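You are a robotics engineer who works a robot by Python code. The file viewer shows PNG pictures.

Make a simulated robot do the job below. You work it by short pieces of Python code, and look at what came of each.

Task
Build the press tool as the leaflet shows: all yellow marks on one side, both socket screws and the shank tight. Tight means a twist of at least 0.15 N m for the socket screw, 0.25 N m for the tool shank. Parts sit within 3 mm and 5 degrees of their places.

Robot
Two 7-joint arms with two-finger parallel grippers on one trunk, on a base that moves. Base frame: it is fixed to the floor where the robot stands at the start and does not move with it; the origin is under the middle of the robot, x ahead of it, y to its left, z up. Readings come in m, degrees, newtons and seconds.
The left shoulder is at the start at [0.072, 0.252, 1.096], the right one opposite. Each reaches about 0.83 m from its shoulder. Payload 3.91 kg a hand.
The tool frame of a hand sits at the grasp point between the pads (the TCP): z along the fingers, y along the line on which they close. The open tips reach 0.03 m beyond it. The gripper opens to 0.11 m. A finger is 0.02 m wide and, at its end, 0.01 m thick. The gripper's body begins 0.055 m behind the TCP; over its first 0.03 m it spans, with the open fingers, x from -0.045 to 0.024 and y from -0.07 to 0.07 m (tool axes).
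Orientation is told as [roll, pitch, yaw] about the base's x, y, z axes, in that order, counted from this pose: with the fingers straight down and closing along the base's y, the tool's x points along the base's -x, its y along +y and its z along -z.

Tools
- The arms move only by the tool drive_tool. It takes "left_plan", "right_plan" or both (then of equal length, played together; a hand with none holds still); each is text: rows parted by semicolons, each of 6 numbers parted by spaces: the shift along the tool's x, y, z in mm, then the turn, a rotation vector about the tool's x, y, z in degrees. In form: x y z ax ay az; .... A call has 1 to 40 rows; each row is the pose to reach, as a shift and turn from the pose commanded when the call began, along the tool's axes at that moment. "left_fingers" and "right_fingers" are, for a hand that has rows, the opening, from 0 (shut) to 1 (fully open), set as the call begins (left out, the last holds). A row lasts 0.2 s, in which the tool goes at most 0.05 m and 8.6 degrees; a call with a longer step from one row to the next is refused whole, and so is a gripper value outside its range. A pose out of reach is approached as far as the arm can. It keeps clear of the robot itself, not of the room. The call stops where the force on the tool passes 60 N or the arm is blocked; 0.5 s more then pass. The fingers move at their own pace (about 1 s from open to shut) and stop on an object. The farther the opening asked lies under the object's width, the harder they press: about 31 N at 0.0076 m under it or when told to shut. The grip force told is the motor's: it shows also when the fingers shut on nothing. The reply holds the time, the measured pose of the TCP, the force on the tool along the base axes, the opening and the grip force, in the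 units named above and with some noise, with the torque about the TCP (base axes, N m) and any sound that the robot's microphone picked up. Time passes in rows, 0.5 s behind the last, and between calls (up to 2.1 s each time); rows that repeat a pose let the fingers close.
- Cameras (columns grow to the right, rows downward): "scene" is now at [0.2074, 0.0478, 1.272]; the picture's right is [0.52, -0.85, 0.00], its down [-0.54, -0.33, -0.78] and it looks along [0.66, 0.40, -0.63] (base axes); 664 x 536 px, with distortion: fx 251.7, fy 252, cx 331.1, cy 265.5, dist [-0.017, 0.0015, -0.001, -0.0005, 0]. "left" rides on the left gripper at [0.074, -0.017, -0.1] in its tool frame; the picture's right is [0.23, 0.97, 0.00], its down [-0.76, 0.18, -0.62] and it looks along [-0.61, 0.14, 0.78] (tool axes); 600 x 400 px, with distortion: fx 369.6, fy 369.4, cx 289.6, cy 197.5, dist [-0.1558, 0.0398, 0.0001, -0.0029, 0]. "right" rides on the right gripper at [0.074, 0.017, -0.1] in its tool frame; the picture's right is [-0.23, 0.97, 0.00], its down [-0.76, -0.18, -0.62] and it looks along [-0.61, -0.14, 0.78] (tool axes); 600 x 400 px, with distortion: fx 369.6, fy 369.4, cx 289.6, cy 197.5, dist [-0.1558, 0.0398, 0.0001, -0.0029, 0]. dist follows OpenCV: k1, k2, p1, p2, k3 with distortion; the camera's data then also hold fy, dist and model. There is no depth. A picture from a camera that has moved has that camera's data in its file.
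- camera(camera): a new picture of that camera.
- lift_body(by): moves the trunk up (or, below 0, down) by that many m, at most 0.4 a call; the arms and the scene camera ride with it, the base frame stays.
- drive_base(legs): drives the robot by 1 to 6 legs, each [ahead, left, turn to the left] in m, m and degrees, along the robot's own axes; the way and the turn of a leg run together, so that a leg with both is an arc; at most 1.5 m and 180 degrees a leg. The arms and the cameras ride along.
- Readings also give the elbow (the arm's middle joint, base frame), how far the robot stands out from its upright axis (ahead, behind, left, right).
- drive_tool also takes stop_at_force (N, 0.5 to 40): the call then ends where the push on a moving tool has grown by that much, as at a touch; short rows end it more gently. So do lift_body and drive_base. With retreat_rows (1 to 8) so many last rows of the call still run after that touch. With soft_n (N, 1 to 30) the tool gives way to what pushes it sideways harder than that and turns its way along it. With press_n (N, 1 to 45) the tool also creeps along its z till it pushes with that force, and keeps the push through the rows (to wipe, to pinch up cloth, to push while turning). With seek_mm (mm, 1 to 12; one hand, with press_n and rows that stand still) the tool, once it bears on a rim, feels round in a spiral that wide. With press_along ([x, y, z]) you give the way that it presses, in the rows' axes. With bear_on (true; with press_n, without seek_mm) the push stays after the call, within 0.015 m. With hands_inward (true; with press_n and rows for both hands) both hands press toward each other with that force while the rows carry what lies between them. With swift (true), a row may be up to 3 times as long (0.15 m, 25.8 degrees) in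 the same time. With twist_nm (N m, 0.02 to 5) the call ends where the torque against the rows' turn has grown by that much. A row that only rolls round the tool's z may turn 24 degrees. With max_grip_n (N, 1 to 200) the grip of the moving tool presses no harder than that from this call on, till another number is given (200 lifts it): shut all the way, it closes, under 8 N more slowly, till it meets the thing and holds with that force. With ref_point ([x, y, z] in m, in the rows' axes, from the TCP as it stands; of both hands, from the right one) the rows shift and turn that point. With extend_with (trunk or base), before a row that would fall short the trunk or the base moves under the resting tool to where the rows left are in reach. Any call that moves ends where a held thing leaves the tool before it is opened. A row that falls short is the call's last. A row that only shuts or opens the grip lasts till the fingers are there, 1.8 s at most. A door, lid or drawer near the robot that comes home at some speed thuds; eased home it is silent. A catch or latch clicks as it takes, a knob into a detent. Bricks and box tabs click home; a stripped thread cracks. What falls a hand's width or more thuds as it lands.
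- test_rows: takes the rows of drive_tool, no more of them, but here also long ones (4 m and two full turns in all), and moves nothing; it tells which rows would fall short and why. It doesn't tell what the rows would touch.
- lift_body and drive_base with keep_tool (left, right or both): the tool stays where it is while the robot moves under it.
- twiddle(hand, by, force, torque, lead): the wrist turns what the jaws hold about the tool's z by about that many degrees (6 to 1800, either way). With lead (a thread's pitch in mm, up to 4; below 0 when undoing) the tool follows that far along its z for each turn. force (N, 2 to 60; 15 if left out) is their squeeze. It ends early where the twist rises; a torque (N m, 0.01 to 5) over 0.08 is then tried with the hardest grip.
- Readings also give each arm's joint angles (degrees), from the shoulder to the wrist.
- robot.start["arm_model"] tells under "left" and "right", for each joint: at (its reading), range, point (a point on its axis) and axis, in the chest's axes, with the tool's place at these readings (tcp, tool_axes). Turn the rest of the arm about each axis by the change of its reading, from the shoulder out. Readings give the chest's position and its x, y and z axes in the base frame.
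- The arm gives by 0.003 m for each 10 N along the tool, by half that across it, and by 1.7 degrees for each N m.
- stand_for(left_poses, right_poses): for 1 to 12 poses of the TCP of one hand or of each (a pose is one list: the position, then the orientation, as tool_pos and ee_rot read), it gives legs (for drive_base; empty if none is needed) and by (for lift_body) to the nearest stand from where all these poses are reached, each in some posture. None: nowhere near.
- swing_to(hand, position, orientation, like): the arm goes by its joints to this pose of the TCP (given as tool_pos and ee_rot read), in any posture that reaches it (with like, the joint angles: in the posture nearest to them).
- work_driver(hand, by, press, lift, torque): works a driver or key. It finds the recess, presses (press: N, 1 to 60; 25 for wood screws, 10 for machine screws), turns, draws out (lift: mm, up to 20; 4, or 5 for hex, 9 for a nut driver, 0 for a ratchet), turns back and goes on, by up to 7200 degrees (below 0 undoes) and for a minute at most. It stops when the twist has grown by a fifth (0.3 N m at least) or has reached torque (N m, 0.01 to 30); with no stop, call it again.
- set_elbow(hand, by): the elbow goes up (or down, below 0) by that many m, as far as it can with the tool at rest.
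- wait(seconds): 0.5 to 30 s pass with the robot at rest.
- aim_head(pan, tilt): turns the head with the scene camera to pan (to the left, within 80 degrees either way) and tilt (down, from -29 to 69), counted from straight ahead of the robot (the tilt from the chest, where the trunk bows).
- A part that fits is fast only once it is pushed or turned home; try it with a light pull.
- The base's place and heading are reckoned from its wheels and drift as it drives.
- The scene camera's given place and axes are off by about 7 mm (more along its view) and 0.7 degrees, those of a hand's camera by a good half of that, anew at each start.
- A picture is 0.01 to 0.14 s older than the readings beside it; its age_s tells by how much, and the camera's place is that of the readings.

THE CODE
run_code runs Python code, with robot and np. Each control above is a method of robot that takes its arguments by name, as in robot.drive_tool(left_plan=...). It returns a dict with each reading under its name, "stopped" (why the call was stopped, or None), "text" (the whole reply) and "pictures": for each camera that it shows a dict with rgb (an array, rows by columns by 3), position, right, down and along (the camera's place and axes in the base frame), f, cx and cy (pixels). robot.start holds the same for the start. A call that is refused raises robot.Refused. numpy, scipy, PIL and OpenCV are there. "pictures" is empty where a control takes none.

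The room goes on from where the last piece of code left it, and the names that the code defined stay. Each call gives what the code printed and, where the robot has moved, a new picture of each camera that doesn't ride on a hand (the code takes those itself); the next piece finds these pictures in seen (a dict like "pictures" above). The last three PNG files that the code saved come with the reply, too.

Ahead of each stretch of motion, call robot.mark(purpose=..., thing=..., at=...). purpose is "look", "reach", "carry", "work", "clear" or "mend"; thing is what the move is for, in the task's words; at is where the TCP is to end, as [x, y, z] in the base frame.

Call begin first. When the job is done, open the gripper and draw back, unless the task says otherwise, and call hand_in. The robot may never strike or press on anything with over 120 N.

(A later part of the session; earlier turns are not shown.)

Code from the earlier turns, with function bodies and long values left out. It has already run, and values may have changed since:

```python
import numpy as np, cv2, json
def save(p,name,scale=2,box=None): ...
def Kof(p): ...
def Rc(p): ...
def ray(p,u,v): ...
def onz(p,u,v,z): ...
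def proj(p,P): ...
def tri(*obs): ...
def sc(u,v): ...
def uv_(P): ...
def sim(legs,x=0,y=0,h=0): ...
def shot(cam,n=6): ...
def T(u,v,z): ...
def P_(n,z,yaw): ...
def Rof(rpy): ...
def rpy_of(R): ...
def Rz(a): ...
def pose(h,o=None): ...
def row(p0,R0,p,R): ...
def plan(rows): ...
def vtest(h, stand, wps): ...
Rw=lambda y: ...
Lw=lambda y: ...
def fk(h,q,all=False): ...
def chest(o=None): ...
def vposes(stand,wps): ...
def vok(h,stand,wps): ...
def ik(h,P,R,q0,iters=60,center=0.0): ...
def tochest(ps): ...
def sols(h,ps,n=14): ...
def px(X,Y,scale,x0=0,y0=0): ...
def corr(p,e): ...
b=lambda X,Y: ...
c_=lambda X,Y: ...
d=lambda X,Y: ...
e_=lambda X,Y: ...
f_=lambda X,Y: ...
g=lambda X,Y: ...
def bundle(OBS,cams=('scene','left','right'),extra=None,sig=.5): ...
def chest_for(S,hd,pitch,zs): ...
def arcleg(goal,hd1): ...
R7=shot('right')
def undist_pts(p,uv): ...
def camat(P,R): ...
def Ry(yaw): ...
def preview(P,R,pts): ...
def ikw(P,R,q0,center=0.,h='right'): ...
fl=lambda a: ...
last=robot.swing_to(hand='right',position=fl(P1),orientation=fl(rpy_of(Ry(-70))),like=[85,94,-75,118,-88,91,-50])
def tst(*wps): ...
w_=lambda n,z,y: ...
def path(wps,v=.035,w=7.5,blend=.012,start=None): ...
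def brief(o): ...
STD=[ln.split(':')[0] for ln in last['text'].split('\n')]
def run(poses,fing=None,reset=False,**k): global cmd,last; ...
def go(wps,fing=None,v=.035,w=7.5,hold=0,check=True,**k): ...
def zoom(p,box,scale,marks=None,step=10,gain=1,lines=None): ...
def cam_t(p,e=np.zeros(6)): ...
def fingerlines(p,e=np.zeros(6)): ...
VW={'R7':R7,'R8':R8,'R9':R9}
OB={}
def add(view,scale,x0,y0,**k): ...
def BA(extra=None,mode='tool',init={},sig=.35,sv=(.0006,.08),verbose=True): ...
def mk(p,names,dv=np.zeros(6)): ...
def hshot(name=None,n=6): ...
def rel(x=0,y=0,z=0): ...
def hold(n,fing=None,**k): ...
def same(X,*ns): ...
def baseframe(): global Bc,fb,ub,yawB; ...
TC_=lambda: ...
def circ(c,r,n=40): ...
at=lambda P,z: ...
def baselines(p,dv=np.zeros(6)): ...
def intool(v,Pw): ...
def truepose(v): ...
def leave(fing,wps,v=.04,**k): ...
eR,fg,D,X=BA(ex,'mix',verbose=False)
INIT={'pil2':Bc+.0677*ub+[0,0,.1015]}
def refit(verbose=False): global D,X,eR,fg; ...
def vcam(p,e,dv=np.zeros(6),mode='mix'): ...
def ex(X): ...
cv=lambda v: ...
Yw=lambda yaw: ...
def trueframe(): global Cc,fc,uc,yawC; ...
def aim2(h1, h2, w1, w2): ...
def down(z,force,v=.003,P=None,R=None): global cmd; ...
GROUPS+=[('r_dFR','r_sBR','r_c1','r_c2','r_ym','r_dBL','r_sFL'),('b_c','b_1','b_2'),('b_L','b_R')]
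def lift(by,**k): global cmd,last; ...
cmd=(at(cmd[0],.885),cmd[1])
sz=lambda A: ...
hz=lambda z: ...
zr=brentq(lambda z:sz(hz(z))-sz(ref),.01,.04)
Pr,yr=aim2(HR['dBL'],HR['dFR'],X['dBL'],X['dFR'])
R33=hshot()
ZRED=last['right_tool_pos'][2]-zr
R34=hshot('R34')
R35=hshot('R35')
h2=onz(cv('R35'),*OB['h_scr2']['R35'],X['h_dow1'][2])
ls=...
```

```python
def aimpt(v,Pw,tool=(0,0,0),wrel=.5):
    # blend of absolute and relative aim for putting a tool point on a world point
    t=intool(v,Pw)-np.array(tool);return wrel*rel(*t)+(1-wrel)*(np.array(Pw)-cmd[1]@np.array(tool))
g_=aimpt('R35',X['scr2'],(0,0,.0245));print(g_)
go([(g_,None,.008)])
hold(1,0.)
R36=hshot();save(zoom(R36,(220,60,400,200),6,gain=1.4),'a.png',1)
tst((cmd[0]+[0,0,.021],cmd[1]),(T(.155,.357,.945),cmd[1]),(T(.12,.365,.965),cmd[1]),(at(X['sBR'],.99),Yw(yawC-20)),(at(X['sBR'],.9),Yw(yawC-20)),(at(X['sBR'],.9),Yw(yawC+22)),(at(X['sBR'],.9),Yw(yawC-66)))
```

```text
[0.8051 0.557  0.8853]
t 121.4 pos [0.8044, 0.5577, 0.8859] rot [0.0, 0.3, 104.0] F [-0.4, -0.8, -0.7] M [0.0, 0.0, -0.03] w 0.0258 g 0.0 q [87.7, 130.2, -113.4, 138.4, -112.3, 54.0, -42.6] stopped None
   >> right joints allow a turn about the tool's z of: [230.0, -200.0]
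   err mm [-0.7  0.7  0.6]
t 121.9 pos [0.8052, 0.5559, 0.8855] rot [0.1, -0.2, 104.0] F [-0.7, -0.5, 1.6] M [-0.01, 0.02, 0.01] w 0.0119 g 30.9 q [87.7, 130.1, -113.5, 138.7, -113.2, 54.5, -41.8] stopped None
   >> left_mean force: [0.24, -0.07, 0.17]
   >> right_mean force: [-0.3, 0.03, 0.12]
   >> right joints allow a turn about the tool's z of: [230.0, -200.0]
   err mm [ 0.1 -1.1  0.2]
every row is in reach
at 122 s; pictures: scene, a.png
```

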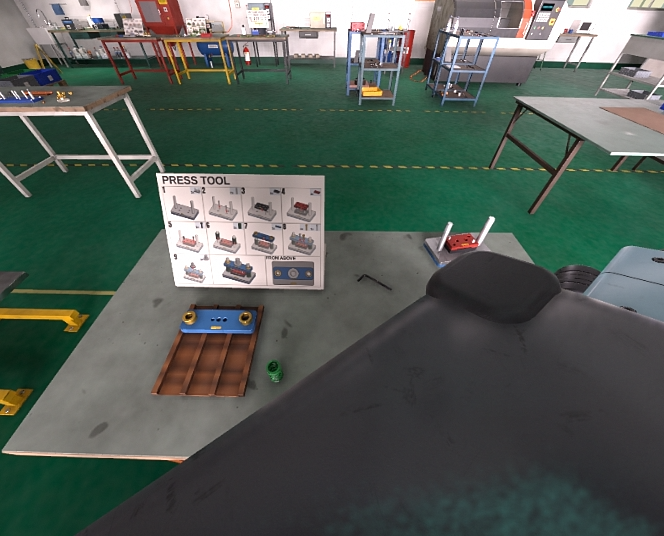

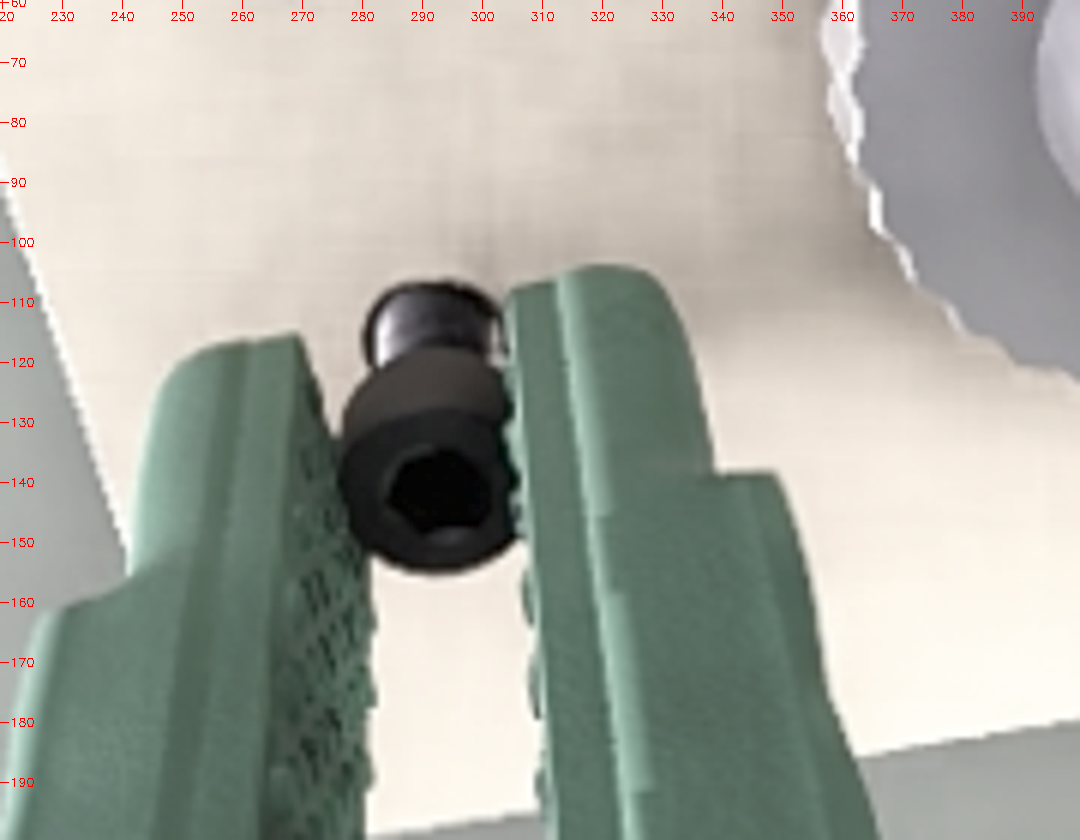

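```python
print(onz(TC_(),*px(437,492,6,220,60),.0245))
robot.mark(purpose="carry",thing="first socket screw",at=fl(at(X['sBR'],.905)))
go([(cmd[0]+[0,0,.021],None,.012),(T(.155,.357,.945),None,.025),(T(.12,.365,.968),Ry(-88),.03),(at(Cc+.06*fc+.012*uc,.985),Yw(122)),(at(X['sBR']-.005*uc,.968),None,.03),(at(X['sBR'],.95),None,.02),(at(X['sBR'],.941),None,.005)],v=.042)
R37=hshot('R37')
ls=[proj(vcam(R37,eR),circ(at(X['sBR'],ZRED),.0057))]+[proj(TC_(),circ([0,0,z],.004)) for z in(.0645,)]
save(zoom(R37,(170,0,410,200),6,lines=ls,gain=1.3),'a.png',1)
```

```text
[ 0.     -0.      0.0245]
t 126.0 pos [0.4202, 0.5243, 0.94] rot [0.1, 0.0, 122.0] F [-0.7, -0.2, -0.7] M [0.01, -0.03, 0.01] w 0.0119 g 31.1 q [85.1, 76.6, -73.0, 43.4, -89.3, 82.0, -107.0] stopped None
   >> right joints allow a turn about the tool's z of: [280.0, -60.0]
   err mm [-0.7  1.1 -1. ]
at 126 s; pictures: scene, a.png
```

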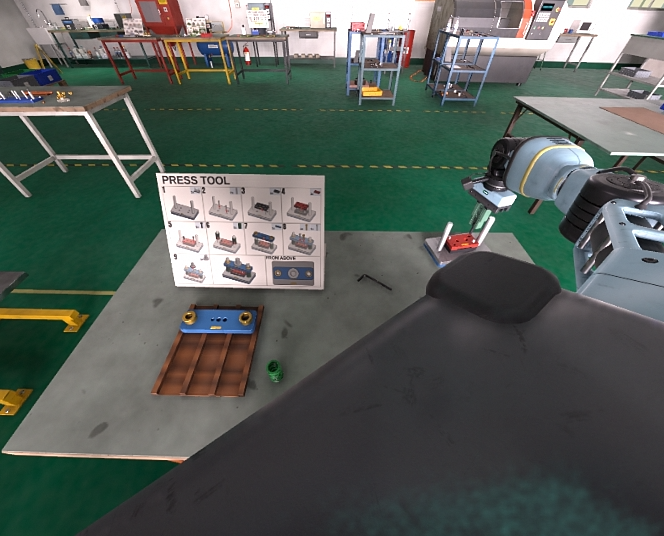

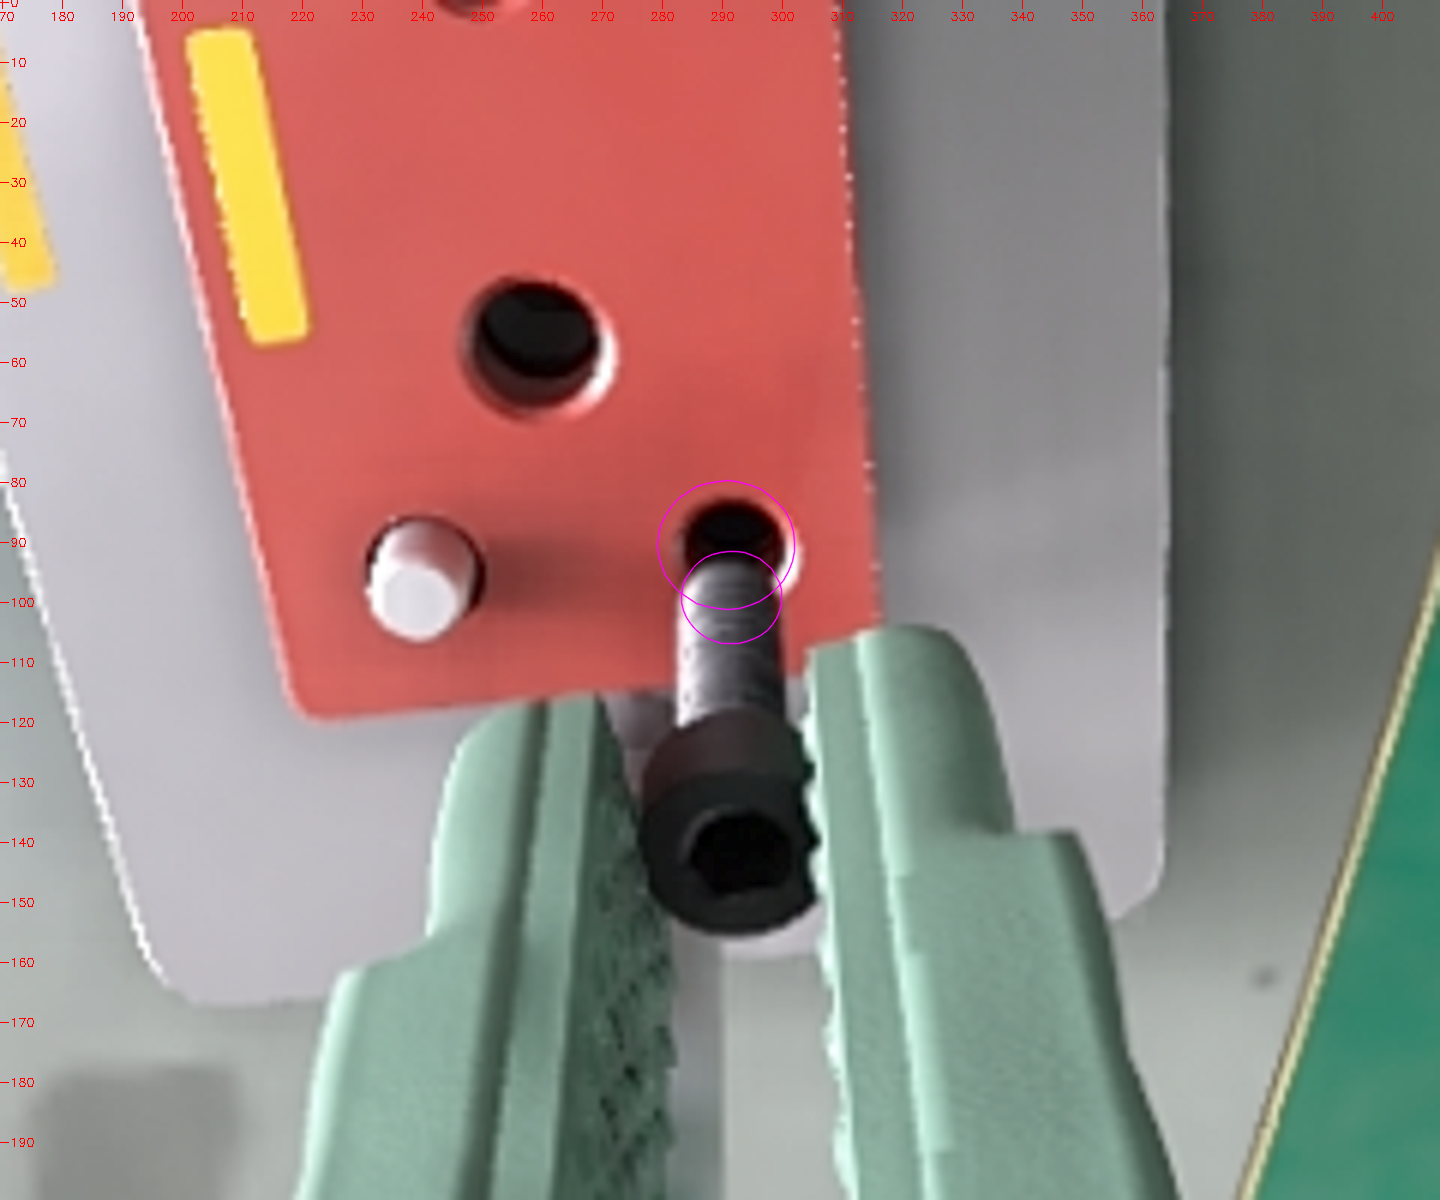

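```python
add('R37',6,170,0,s_c2=(538,348),s_sBR=(735,555),k7=(1264,978))
GROUPS+=[('s_c2','s_c1','s_sFL','s_sBR')];INIT.update(s_c1=at(Cc,ZRED),s_sFL=at(X['sFL'],ZRED),s_sBR=at(X['sBR'],ZRED))
refit()
print(X['s_c2'],X['s_sBR'],X['sBR'],intool('R37',X['s_sBR']),intool('R37',X['sBR']))
g_=aimpt('R37',at((X['s_sBR']+X['sBR'])/2,ZRED),(0,0,.068));print(g_,cmd[0])
assert np.abs(g_-cmd[0])[:2].max()<.002
go([(g_,None,.004),(at(g_,.897),None,.004)],stop_at_force=5)
if last['stopped']: cmd=(at(g_,last['right_tool_pos'][2]),Yw(122))
R38=hshot();save(zoom(R38,(170,0,410,200),5,gain=1.3),'a.png',1)
```

```text
cost 82.1 dof 179 e [-0.0017  0.0023  0.0009 -0.0096  0.0049 -0.0017] sd [0.0002 0.0018 0.0023 0.0014 0.0012 0.0009] fing [0.0095 0.0008 0.0322] [0.0001 0.0001 0.0029]
[0.4405 0.5124 0.8651] [0.4199 0.5241 0.8651] [0.4209 0.5232 0.8402] [-0.001   0.0002  0.0751] [ 0.0003 -0.0002  0.1   ]
[0.4206 0.5236 0.9349] [0.4209 0.5232 0.941 ]
t 129.1 pos [0.4201, 0.5228, 0.9038] rot [0.2, -0.1, 122.0] F [0.0, 0.5, 1.4] M [0.0, 0.0, -0.02] w 0.0119 g 31.2 q [80.5, 74.0, -73.2, 39.4, -86.8, 77.5, -109.0] stopped stopped in row 13 (right hand): the force on the tool changed by as much as was asked; the commanded pose now lies on the row's line, as far along as the tool got
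   >> right joints allow a turn about the tool's z of: [280.0, -60.0]
   >> stopped in row 13 (right hand): the force on the tool changed by as much as was asked; the commanded pose now lies on the row's line, as far along as the tool got
at 129 s; pictures: scene, a.png
```

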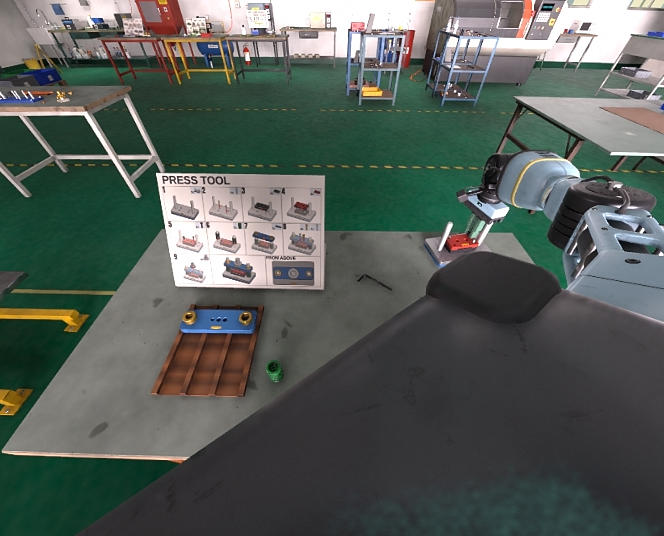

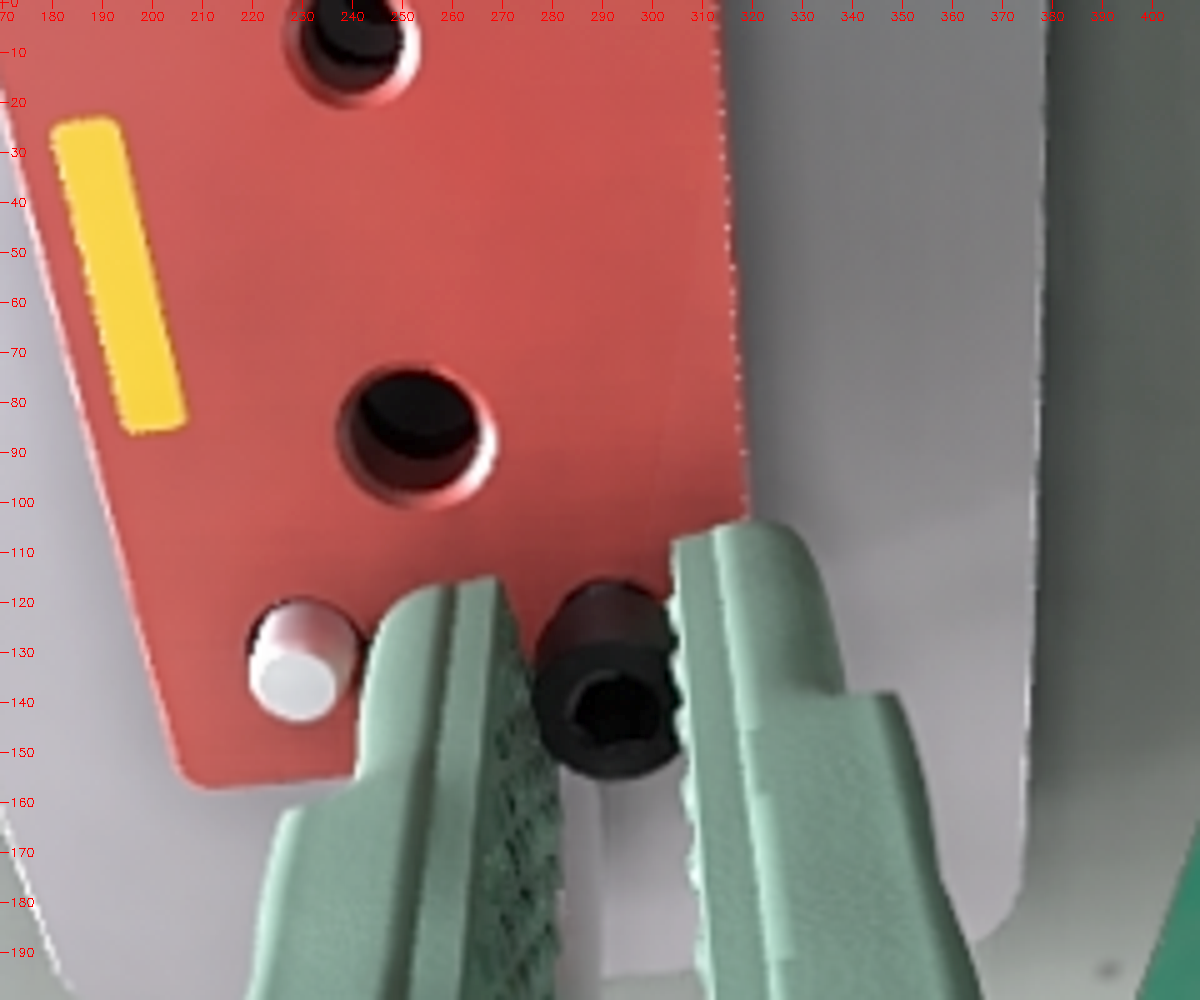

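```python
robot.mark(purpose="work",thing="first socket screw",at=fl(at(cmd[0],.899)))
def yawof(R): return rpy_of(R)[2]
def rollrows(P,y1):
    y0=yawof(cmd[1]);d=(y1-y0+180)%360-180
    if abs(d)<=8: return [(P,Yw(y1))]
    a=np.sign(d)*8;n=int(np.ceil(abs(d-a)/23))
    return [(P,Yw(y0+a))]+[(P,Yw(y0+a+(d-a)*(i+1)/n)) for i in range(n)]
def sh(o): print('  t',o['clock'],o['right_tool_pos'],o['right_ee_rot'],'F',o['right_force'],'M',o['right_torque'],'w',o['right_grip_width'],o['right_finger_force'],[l for l in o['text'].split('\n') if l.split(':')[0] not in STD and 'joints allow' not in l and 'left_mean' not in l])
def qrun(poses,fing=None,**k):
    global last,cmd
    if fing is not None: k['right_fingers']=float(fing/.11)
    last=robot.drive_tool(right_plan=plan([row(*cmd,P,R) for P,R in poses]),**k);sh(last)
    cmd=(np.array(poses[-1][0]),Yw(last['right_ee_rot'][2]) if last['stopped'] else poses[-1][1])
    return last
Ps=cmd[0].copy()
qrun(rollrows(Ps-[0,0,.0012],52),twist_nm=.12)
R39=hshot()
if not last['stopped']:
    qrun([cmd]+rollrows(Ps-[0,0,.0003],132),fing=.017)
R40=hshot()
save(np.hstack([zoom(p,(220,80,360,190),5,gain=1.8) for p in(R39,R40)]),'a.png',1)
```

```text
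t 130.4 [0.4201, 0.5228, 0.9036] [0.0, 0.0, 52.0] F [-0.6, 0.2, 2.7] M [0.02, -0.04, -0.01] w 0.0119 30.7 []
  t 132.1 [0.4212, 0.5226, 0.9007] [0.1, -0.2, 132.3] F [-0.7, 0.1, 0.3] M [0.01, 0.01, -0.01] w 0.0172 0.0 []
at 132 s; pictures: scene, a.png
```

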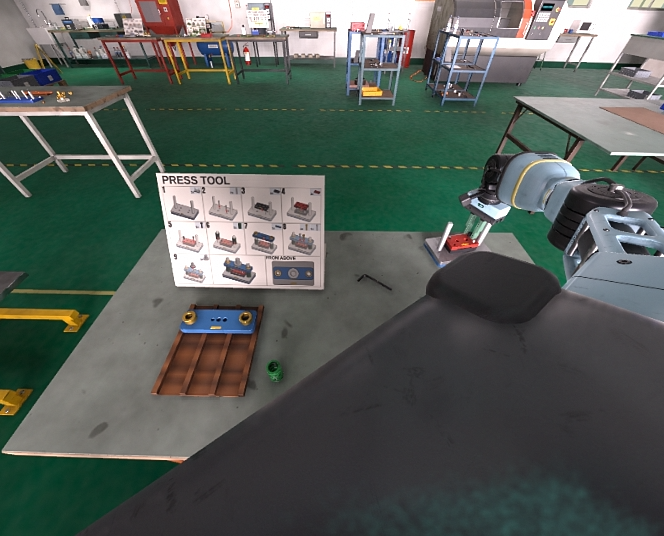

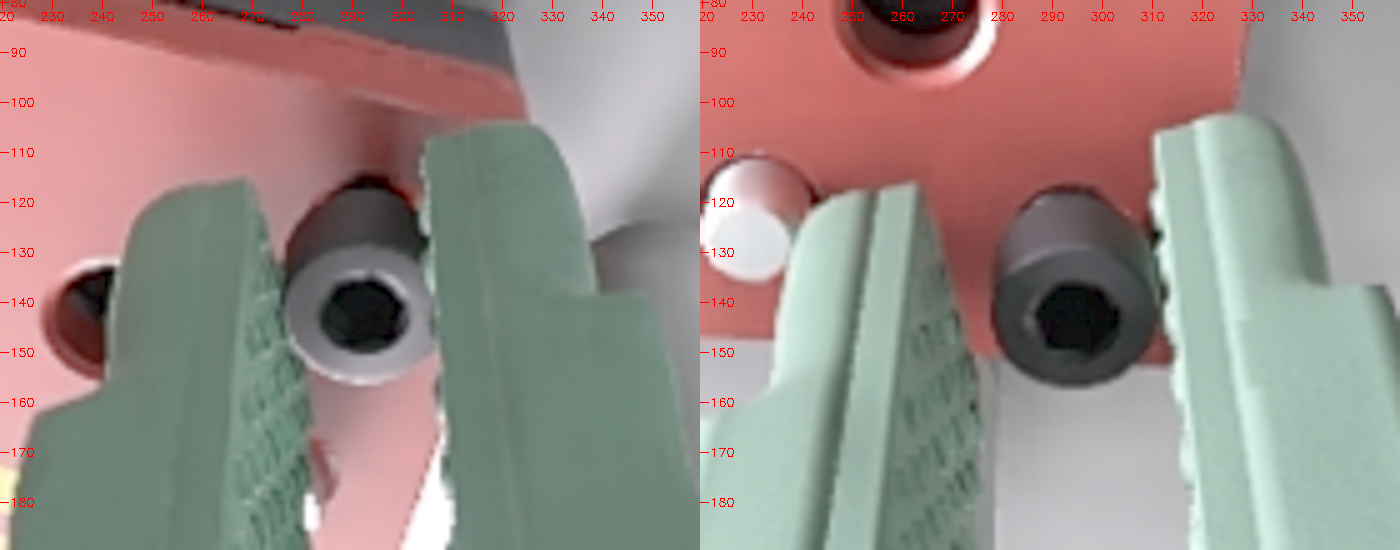

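```python
def strokes(n,y0,y1,lead=.0003,tw=.1,op=.017,zmin=.8992):
    for i in range(n):
        P=cmd[0].copy();P[2]=max(P[2]-lead,zmin)
        qrun([cmd]+rollrows(P-[0,0,.0004],y1),fing=0.,twist_nm=tw)
        if last['stopped'] or abs(last['right_torque'][2])>.075 or np.linalg.norm(last['right_force'])>14: return i
        qrun([cmd]+rollrows(P,y0),fing=op)
        if last['stopped'] or np.linalg.norm(last['right_force'])>8: return i
    return None
print(strokes(6,132,52))
R41=hshot()
save(np.hstack([zoom(p,(210,50,350,180),5,gain=1.8) for p in(R40,R41)]),'a.png',1)
```

```text
t 133.9 [0.4207, 0.5236, 0.901] [-0.1, 0.1, 52.1] F [-0.1, 1.0, 1.9] M [0.0, 0.0, 0.01] w 0.0118 31.2 []
  t 135.8 [0.4207, 0.5235, 0.9011] [0.1, 0.0, 131.9] F [-0.1, 0.3, -1.1] M [-0.01, 0.02, 0.01] w 0.0166 0.0 []
  t 137.7 [0.4208, 0.5237, 0.9008] [0.0, 0.0, 51.9] F [-0.5, 0.6, -0.6] M [0.03, 0.03, 0.04] w 0.0118 30.9 []
  t 139.4 [0.4206, 0.5241, 0.9011] [0.1, 0.0, 132.1] F [-0.5, -0.3, 0.0] M [-0.04, -0.02, 0.01] w 0.0167 0.0 []
  t 141.4 [0.4209, 0.5239, 0.9008] [0.0, 0.0, 51.9] F [0.7, 0.7, 2.4] M [0.01, 0.01, 0.02] w 0.0121 31.1 []
  t 143.4 [0.4212, 0.5238, 0.9005] [0.0, -0.1, 132.2] F [-1.0, -1.1, -0.9] M [0.0, 0.03, -0.01] w 0.0173 0.1 []
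  t 145.2 [0.4208, 0.5226, 0.9011] [0.1, -0.1, 51.9] F [-0.8, 1.6, 3.0] M [0.03, -0.01, -0.02] w 0.0118 30.8 []
  t 147.2 [0.42, 0.5238, 0.9014] [-0.2, 0.0, 132.1] F [0.8, 0.2, -0.2] M [0.01, -0.01, 0.03] w 0.0166 0.0 []
  t 149.1 [0.42, 0.523, 0.9026] [-0.2, -0.2, 51.7] F [3.4, 0.9, 1.0] M [-0.03, -0.01, -0.01] w 0.0116 31.3 []
  t 151.1 [0.4214, 0.5229, 0.8997] [0.1, 0.0, 132.2] F [-0.3, 0.0, 0.0] M [-0.02, -0.02, 0.02] w 0.0171 0.0 []
  t 153.0 [0.4211, 0.523, 0.8995] [0.0, -0.1, 52.1] F [-0.1, -0.2, 0.0] M [0.03, 0.01, 0.03] w 0.0122 31.4 []
  t 154.7 [0.4196, 0.5233, 0.9007] [0.1, 0.0, 132.1] F [-0.5, 0.9, -0.2] M [0.0, -0.01, 0.01] w 0.0172 0.0 []
None
at 155 s; pictures: scene, a.png
```

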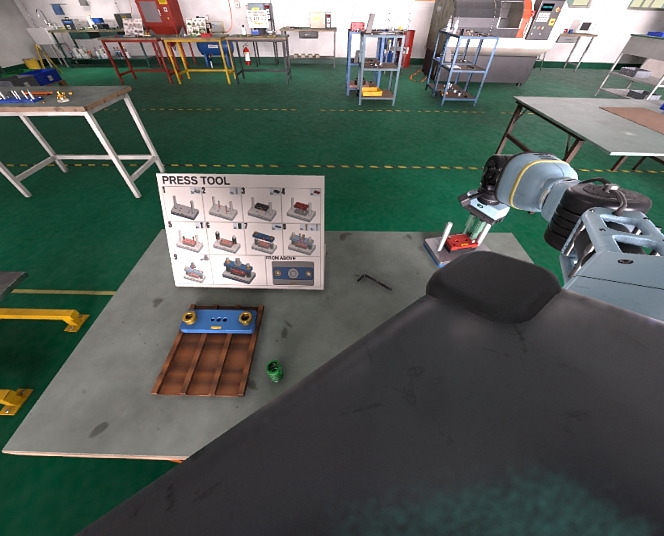

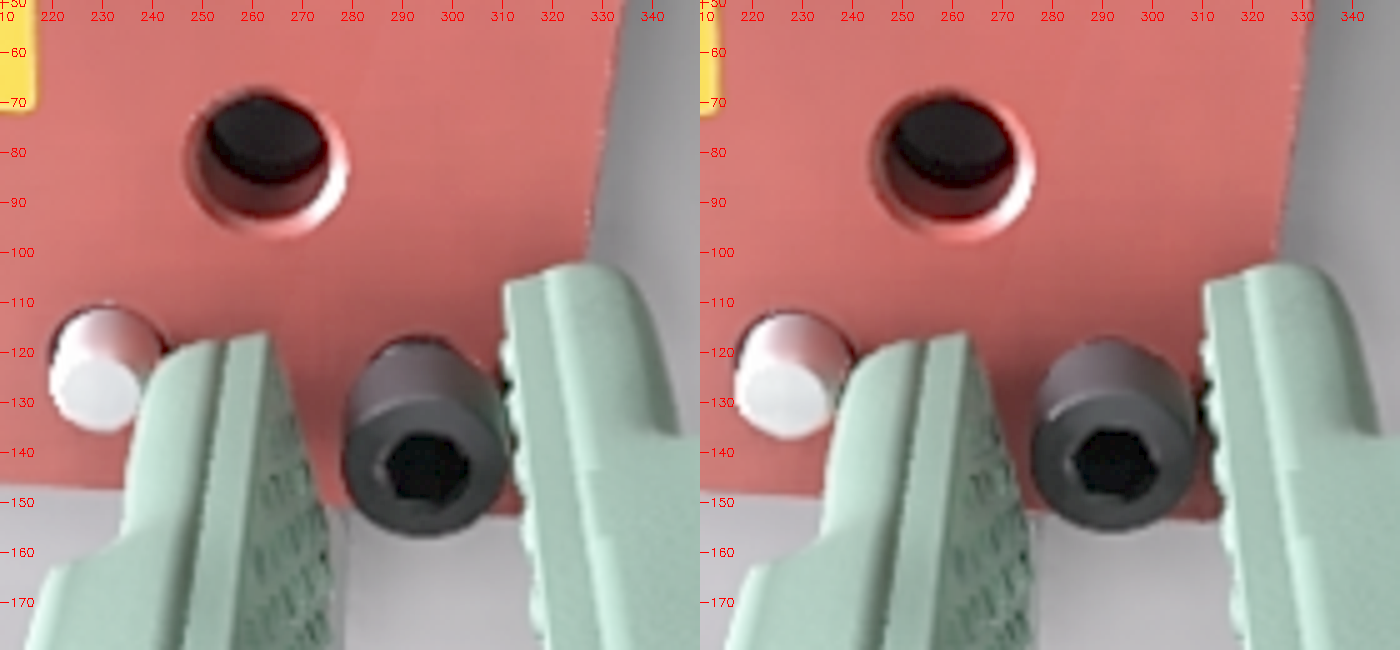

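```python
print(strokes(16,132,52,zmin=.8999))
R42=hshot()
save(np.hstack([zoom(p,(210,50,350,180),5,gain=1.8) for p in(R41,R42)]),'a.png',1)
```

```text
t 156.7 [0.4213, 0.5227, 0.8992] [-0.1, -0.2, 51.6] F [3.4, 1.0, 0.3] M [0.0, 0.0, 0.0] w 0.0118 31.1 []
  t 158.7 [0.4217, 0.5228, 0.9] [0.2, 0.1, 132.1] F [0.6, -0.5, 0.0] M [0.0, 0.01, 0.01] w 0.0168 0.0 []
  t 160.6 [0.4214, 0.5232, 0.8987] [0.1, 0.0, 51.5] F [-0.4, 1.1, 2.8] M [0.01, -0.01, -0.01] w 0.0119 31.2 []
  t 162.6 [0.4209, 0.5215, 0.8991] [-0.2, 0.3, 132.2] F [-0.3, -0.7, -0.6] M [-0.01, -0.02, 0.0] w 0.0166 0.1 []
  t 164.5 [0.4208, 0.5225, 0.8986] [0.0, 0.1, 51.6] F [2.2, -2.3, -0.1] M [0.0, 0.02, 0.02] w 0.0123 31.3 []
  t 166.5 [0.4212, 0.5247, 0.8987] [0.0, 0.0, 132.2] F [0.1, 0.1, 0.4] M [0.0, 0.02, 0.0] w 0.0171 0.1 []
  t 168.4 [0.4212, 0.5246, 0.8985] [-0.1, -0.3, 51.6] F [2.8, 0.9, 0.1] M [-0.02, 0.0, 0.0] w 0.0115 30.9 []
  t 170.1 [0.419, 0.5227, 0.8987] [0.1, -0.1, 132.2] F [0.4, 0.1, 0.0] M [-0.03, -0.01, -0.02] w 0.0168 0.1 []
  t 171.9 [0.421, 0.5248, 0.8979] [-0.2, 0.0, 52.3] F [3.0, 0.8, -0.2] M [0.02, -0.12, -0.03] w 0.0117 31.1 []
  t 174.0 [0.4203, 0.5243, 0.8998] [0.0, 0.1, 132.3] F [-0.4, -0.3, 0.1] M [0.0, -0.06, 0.04] w 0.0168 0.1 []
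  t 175.8 [0.4221, 0.5225, 0.8985] [0.0, 0.0, 52.1] F [0.1, 0.1, -0.7] M [0.03, 0.03, 0.01] w 0.0122 31.0 []
  t 177.7 [0.4212, 0.5224, 0.8995] [0.1, 0.0, 132.3] F [0.9, -1.0, 0.0] M [0.05, -0.02, 0.03] w 0.0171 0.1 []
  t 179.6 [0.4215, 0.5225, 0.8993] [0.0, -0.1, 52.1] F [1.0, 0.3, 1.6] M [0.01, 0.0, -0.02] w 0.0118 31.3 []
  t 181.4 [0.4204, 0.5246, 0.8978] [0.1, -0.2, 132.0] F [-0.4, -0.8, 0.8] M [0.0, 0.01, 0.01] w 0.0171 0.0 []
  t 183.3 [0.4207, 0.5245, 0.8975] [-0.1, -0.1, 51.7] F [3.5, 0.7, 0.2] M [0.0, -0.16, 0.04] w 0.0118 30.6 []
  t 185.2 [0.4203, 0.5243, 0.898] [0.1, -0.1, 132.1] F [0.1, 0.0, -0.2] M [-0.03, -0.03, -0.01] w 0.0165 0.0 []
  t 187.1 [0.421, 0.5237, 0.8985] [-0.2, -0.1, 52.0] F [3.5, -0.4, -0.1] M [0.01, 0.0, -0.03] w 0.012 31.0 []
  t 189.0 [0.4208, 0.5235, 0.8983] [-0.1, 0.0, 132.2] F [-0.6, -0.4, 0.6] M [-0.02, 0.0, -0.02] w 0.0175 0.0 []
  t 190.8 [0.4206, 0.5238, 0.8978] [-0.3, -0.1, 52.0] F [-0.2, 0.0, 0.4] M [-0.06, 0.0, -0.02] w 0.0119 31.2 []
  t 192.9 [0.4208, 0.5235, 0.8978] [-0.2, 0.0, 132.3] F [0.7, -0.1, 0.1] M [0.01, 0.0, 0.02] w 0.0167 0.1 []
  t 194.8 [0.4212, 0.5233, 0.8977] [-0.1, 0.0, 52.1] F [-0.1, 0.2, -0.6] M [-0.01, -0.02, -0.01] w 0.0122 31.2 []
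  t 196.4 [0.4212, 0.5233, 0.8979] [0.0, -0.1, 132.2] F [-0.5, -1.0, -0.4] M [-0.01, -0.01, 0.02] w 0.0171 0.1 []
  t 198.3 [0.4214, 0.5235, 0.8975] [0.0, 0.0, 51.7] F [-1.0, -0.2, 0.7] M [0.06, 0.01, 0.0] w 0.0123 30.9 []
  t 200.1 [0.4214, 0.5231, 0.8978] [0.1, 0.0, 132.1] F [0.2, 1.1, 0.1] M [0.0, 0.01, 0.04] w 0.017 0.1 []
  t 202.7 [0.4213, 0.5233, 0.8974] [-0.1, 0.0, 52.0] F [-0.1, -0.5, 0.7] M [0.03, 0.02, 0.06] w 0.0116 31.4 []
  t 204.6 [0.4211, 0.5234, 0.8982] [0.0, -0.1, 132.3] F [-0.2, -0.1, -0.3] M [0.03, -0.02, 0.0] w 0.0167 0.0 []
  t 206.3 [0.4215, 0.5232, 0.898] [-0.1, 0.0, 92.1] F [-0.2, -0.3, -0.2] M [0.0, -0.02, -0.04] w 0.0116 30.8 ['stopped in row 6 (right hand): the torque grew by the amount asked; the commanded pose is now the measured one']
13
at 206 s; pictures: scene, a.png
```

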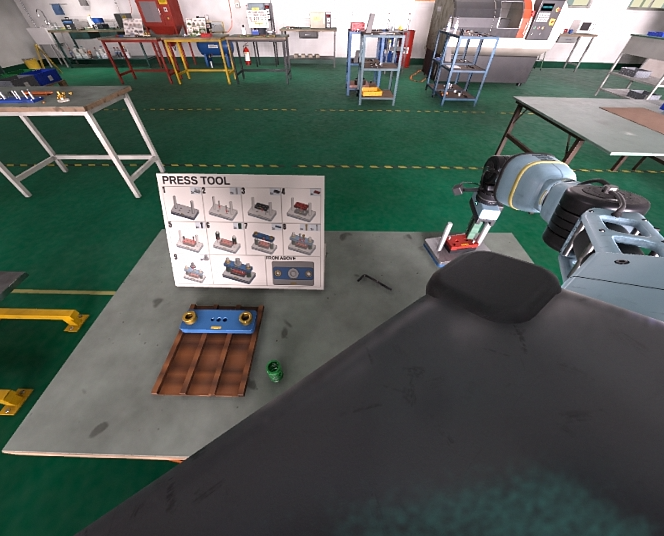

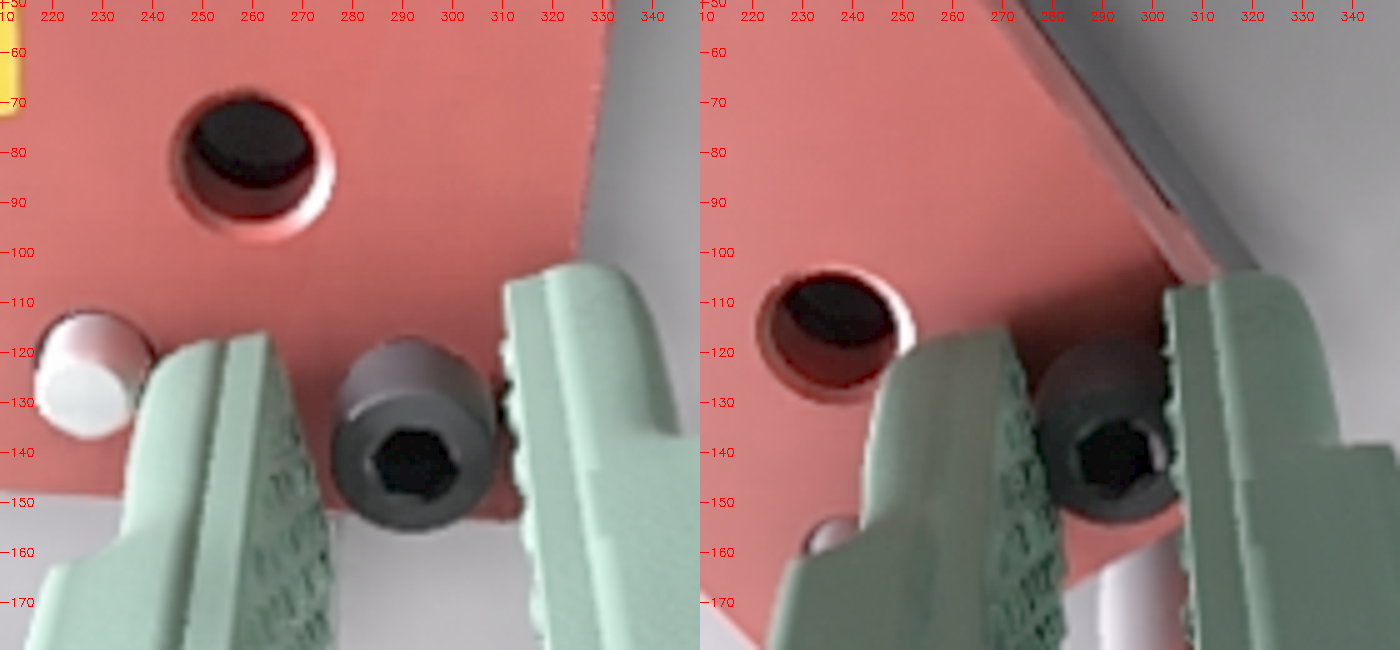

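```python
cmd=pose('right')
def tighten(deg,tw,step=2.):
    global cmd
    P,R=cmd;n=int(round(deg/step))
    qrun([(P,R@Rz(step*(i+1))) for i in range(n)],fing=0.,twist_nm=tw)
    if last['stopped']: cmd=pose('right')
tighten(30,.25)
R43=hshot()
save(np.hstack([zoom(p,(255,105,325,165),10,gain=2.2) for p in(R42,R43)]),'a.png',1)
```

```text
t 210.3 [0.4215, 0.5235, 0.8979] [0.0, 0.1, 62.4] F [-0.7, 0.5, 0.2] M [-0.01, 0.02, 0.17] w 0.0118 31.3 []
at 210 s; pictures: scene, a.png
```

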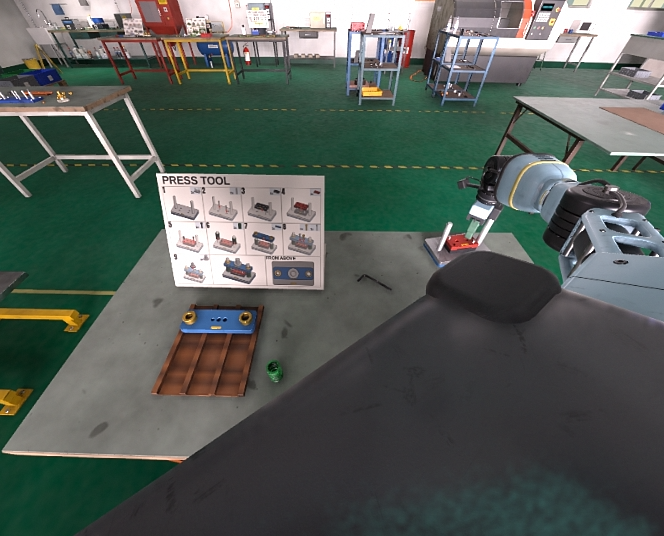

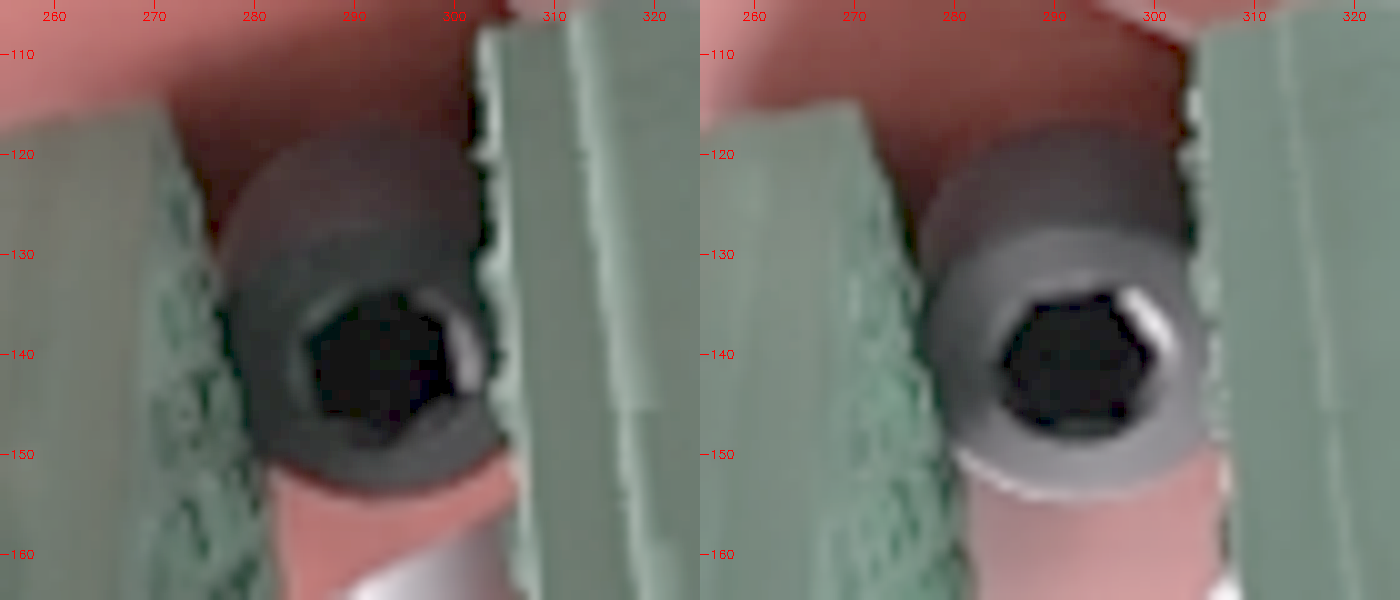

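```python
def avgM(n=8):
    global last
    M=[]
    for i in range(n):
        last=robot.wait(seconds=.5);M.append(last['right_torque'])
    M=np.array(M);print('Mz',M[:,2],'mean',M.mean(0),'F',last['right_force'],last['right_finger_force']);return M[:,2].mean()
avgM(8);print(last['text'])
```

```text
Mz [ 0.06  0.03  0.09 -0.01  0.05  0.05  0.01  0.07] mean [-0.005  -0.0038  0.0437] F [0.9, -1.0, 0.4] 31.1
clock: 214.3
left_tool_pos: [1.3252, -0.2123, 1.1743]
left_ee_rot: [0.0, -0.1, -131.1]
left_force: [0.1, 0.3, 0.2]
left_mean force: [0.23, -0.03, -0.35]
left_torque: [-0.03, 0.0, -0.01]
left_grip_width: 0.11
left_finger_force: 0.1
left_joint angles: [19.8, 115.0, 13.8, 121.5, 119.0, -89.0, 33.9]
left_elbow: [1.6146, -0.1055, 1.3528]
right_tool_pos: [0.4215, 0.5235, 0.8979]
right_ee_rot: [0.1, 0.0, 62.3]
right_force: [0.9, -1.0, 0.4]
right_mean force: [-0.26, -0.07, -0.03]
right_torque: [-0.03, 0.03, 0.07]
right_grip_width: 0.0118
right_finger_force: 31.1
right_joint angles: [77.1, 73.1, -68.1, 38.5, -88.9, 77.9, -49.8]
right_elbow: [0.7212, 0.5585, 1.1531]
trunk travel left (down, up): [-0.463, 0.052]
robot x, y, heading: [1.2464, 0.3034, -131.1]
stands out: [0.477, 0.28, 0.63, 0.825]
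chest position: [1.2301, 0.2872, 1.2135]
chest axes: [[-0.6226, -0.7152, -0.3176], [0.7542, -0.6566, 0.0], [-0.2085, -0.2395, 0.9482]]
head pan, tilt: [-35.0, 48.0]
at 214 s; pictures: scene
```

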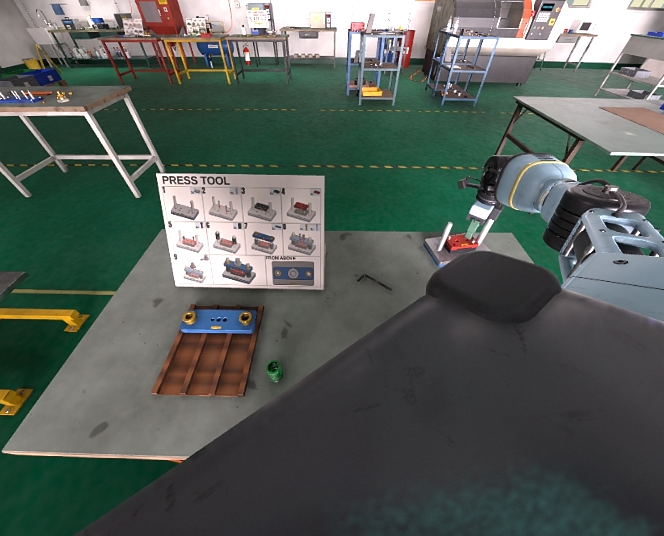

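```python
tighten(10,.19,1.25)
```

```text
t 217.0 [0.4208, 0.5231, 0.8975] [-0.1, 0.0, 52.3] F [0.9, 0.1, -1.6] M [-0.03, 0.01, 0.09] w 0.0125 31.5 []
at 217 s; pictures: scene
```

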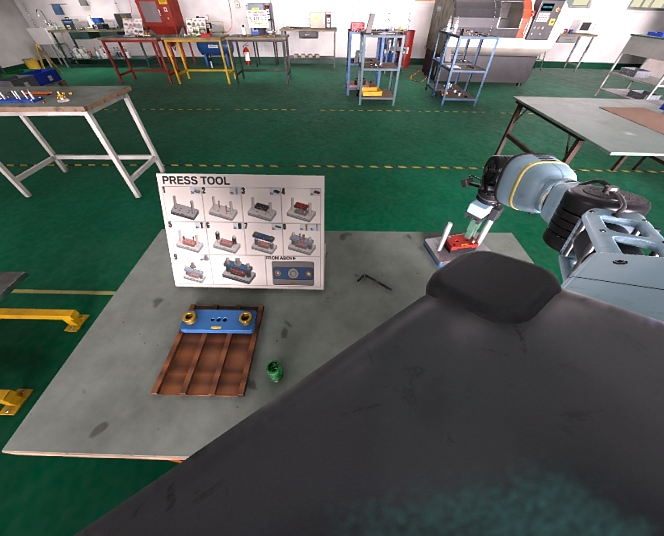

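```python
qrun([cmd]+rollrows(at(Ps,cmd[0][2])*0+np.array([.4211,.5233,.898]),122),fing=.017)
R44=hshot()
last=robot.twiddle(hand='right',by=24,force=60,torque=.2,lead=1.25);sh(last)
R45=hshot()
save(np.hstack([zoom(p,(255,105,325,165),10,gain=2.2) for p in(R44,R45)]),'a.png',1)
```

```text
t 218.6 [0.4193, 0.524, 0.8986] [-0.2, -0.1, 122.1] F [-0.6, 0.1, 0.5] M [-0.01, 0.02, 0.05] w 0.017 0.0 []
  t 221.9 [0.42, 0.522, 0.8983] [0.0, -0.4, 97.7] F [0.0, -0.4, 0.8] M [0.0, 0.0, 0.03] w 0.0203 0.1 ['right_mean force: [0.06, 0.32, 0.1]', 'fingers rolled: 24.0', 'strokes: 1']
at 222 s; pictures: scene, a.png
```

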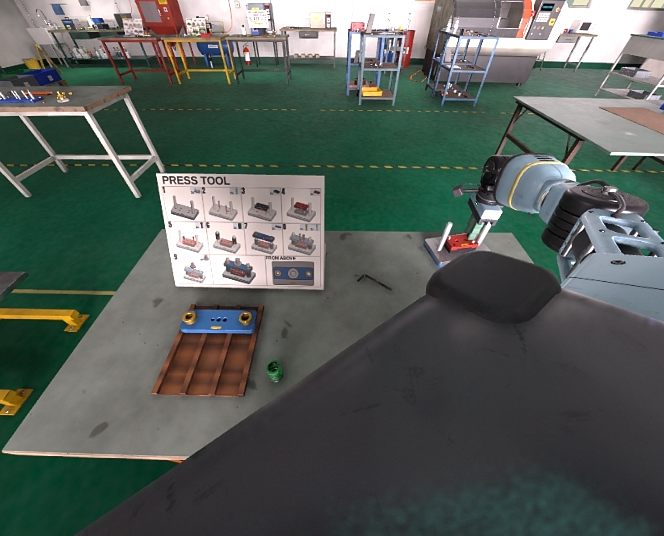

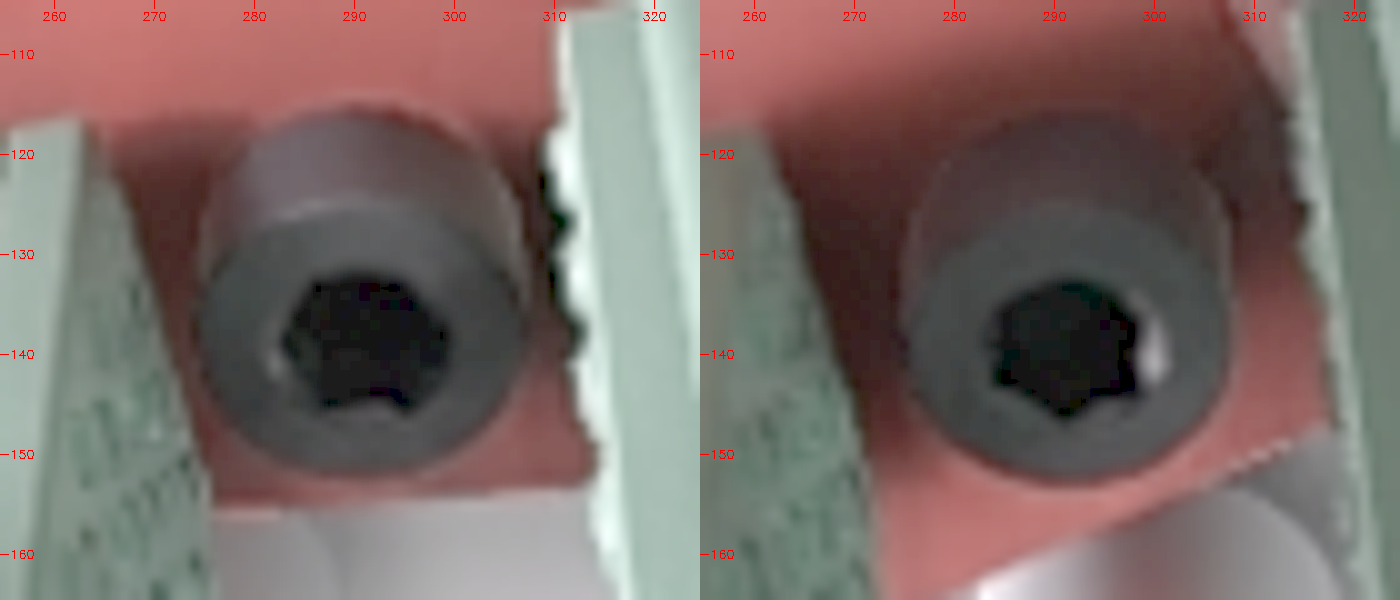

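```python
cmd=(np.array([.4211,.5233,.898]),Yw(98))
P,R=cmd
qrun([cmd]+[(P+[.0005,0,0],R@Rz(3*(i+1))) for i in range(15)],fing=0.,twist_nm=.18,max_grip_n=200)
if last['stopped']: cmd=pose('right')
print(last['text'])
save(zoom(R7,(205,28,280,98),14,gain=1.6),'a.png',1)
```

```text
t 228.1 [0.4205, 0.5219, 0.8983] [0.1, -0.1, 53.2] F [0.2, -0.3, 0.2] M [-0.01, -0.02, 0.08] w 0.0121 30.5 []
clock: 228.1
left_tool_pos: [1.3252, -0.2123, 1.1743]
left_ee_rot: [0.0, -0.1, -131.1]
left_force: [-0.5, 0.1, -0.2]
left_torque: [0.02, 0.01, 0.0]
left_grip_width: 0.11
left_finger_force: 0.0
left_joint angles: [19.8, 115.0, 13.8, 121.5, 119.0, -89.0, 33.9]
left_elbow: [1.6146, -0.1055, 1.3528]
right_tool_pos: [0.4205, 0.5219, 0.8983]
right_ee_rot: [0.1, -0.1, 53.2]
right_force: [0.2, -0.3, 0.2]
right_torque: [-0.01, -0.02, 0.08]
right_grip_width: 0.0121
right_finger_force: 30.5
right_joint angles: [75.6, 72.8, -65.2, 38.3, -90.4, 78.6, -40.8]
right_elbow: [0.7188, 0.5597, 1.15]
right joints allow a turn about the tool's z of: [210.0, -130.0]
trunk travel left (down, up): [-0.463, 0.052]
robot x, y, heading: [1.2464, 0.3034, -131.1]
stands out: [0.477, 0.28, 0.63, 0.823]
chest position: [1.2301, 0.2872, 1.2135]
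chest axes: [[-0.6226, -0.7152, -0.3176], [0.7542, -0.6566, 0.0], [-0.2085, -0.2395, 0.9482]]
head pan, tilt: [-35.0, 48.0]
at 228 s; pictures: scene, a.png
```

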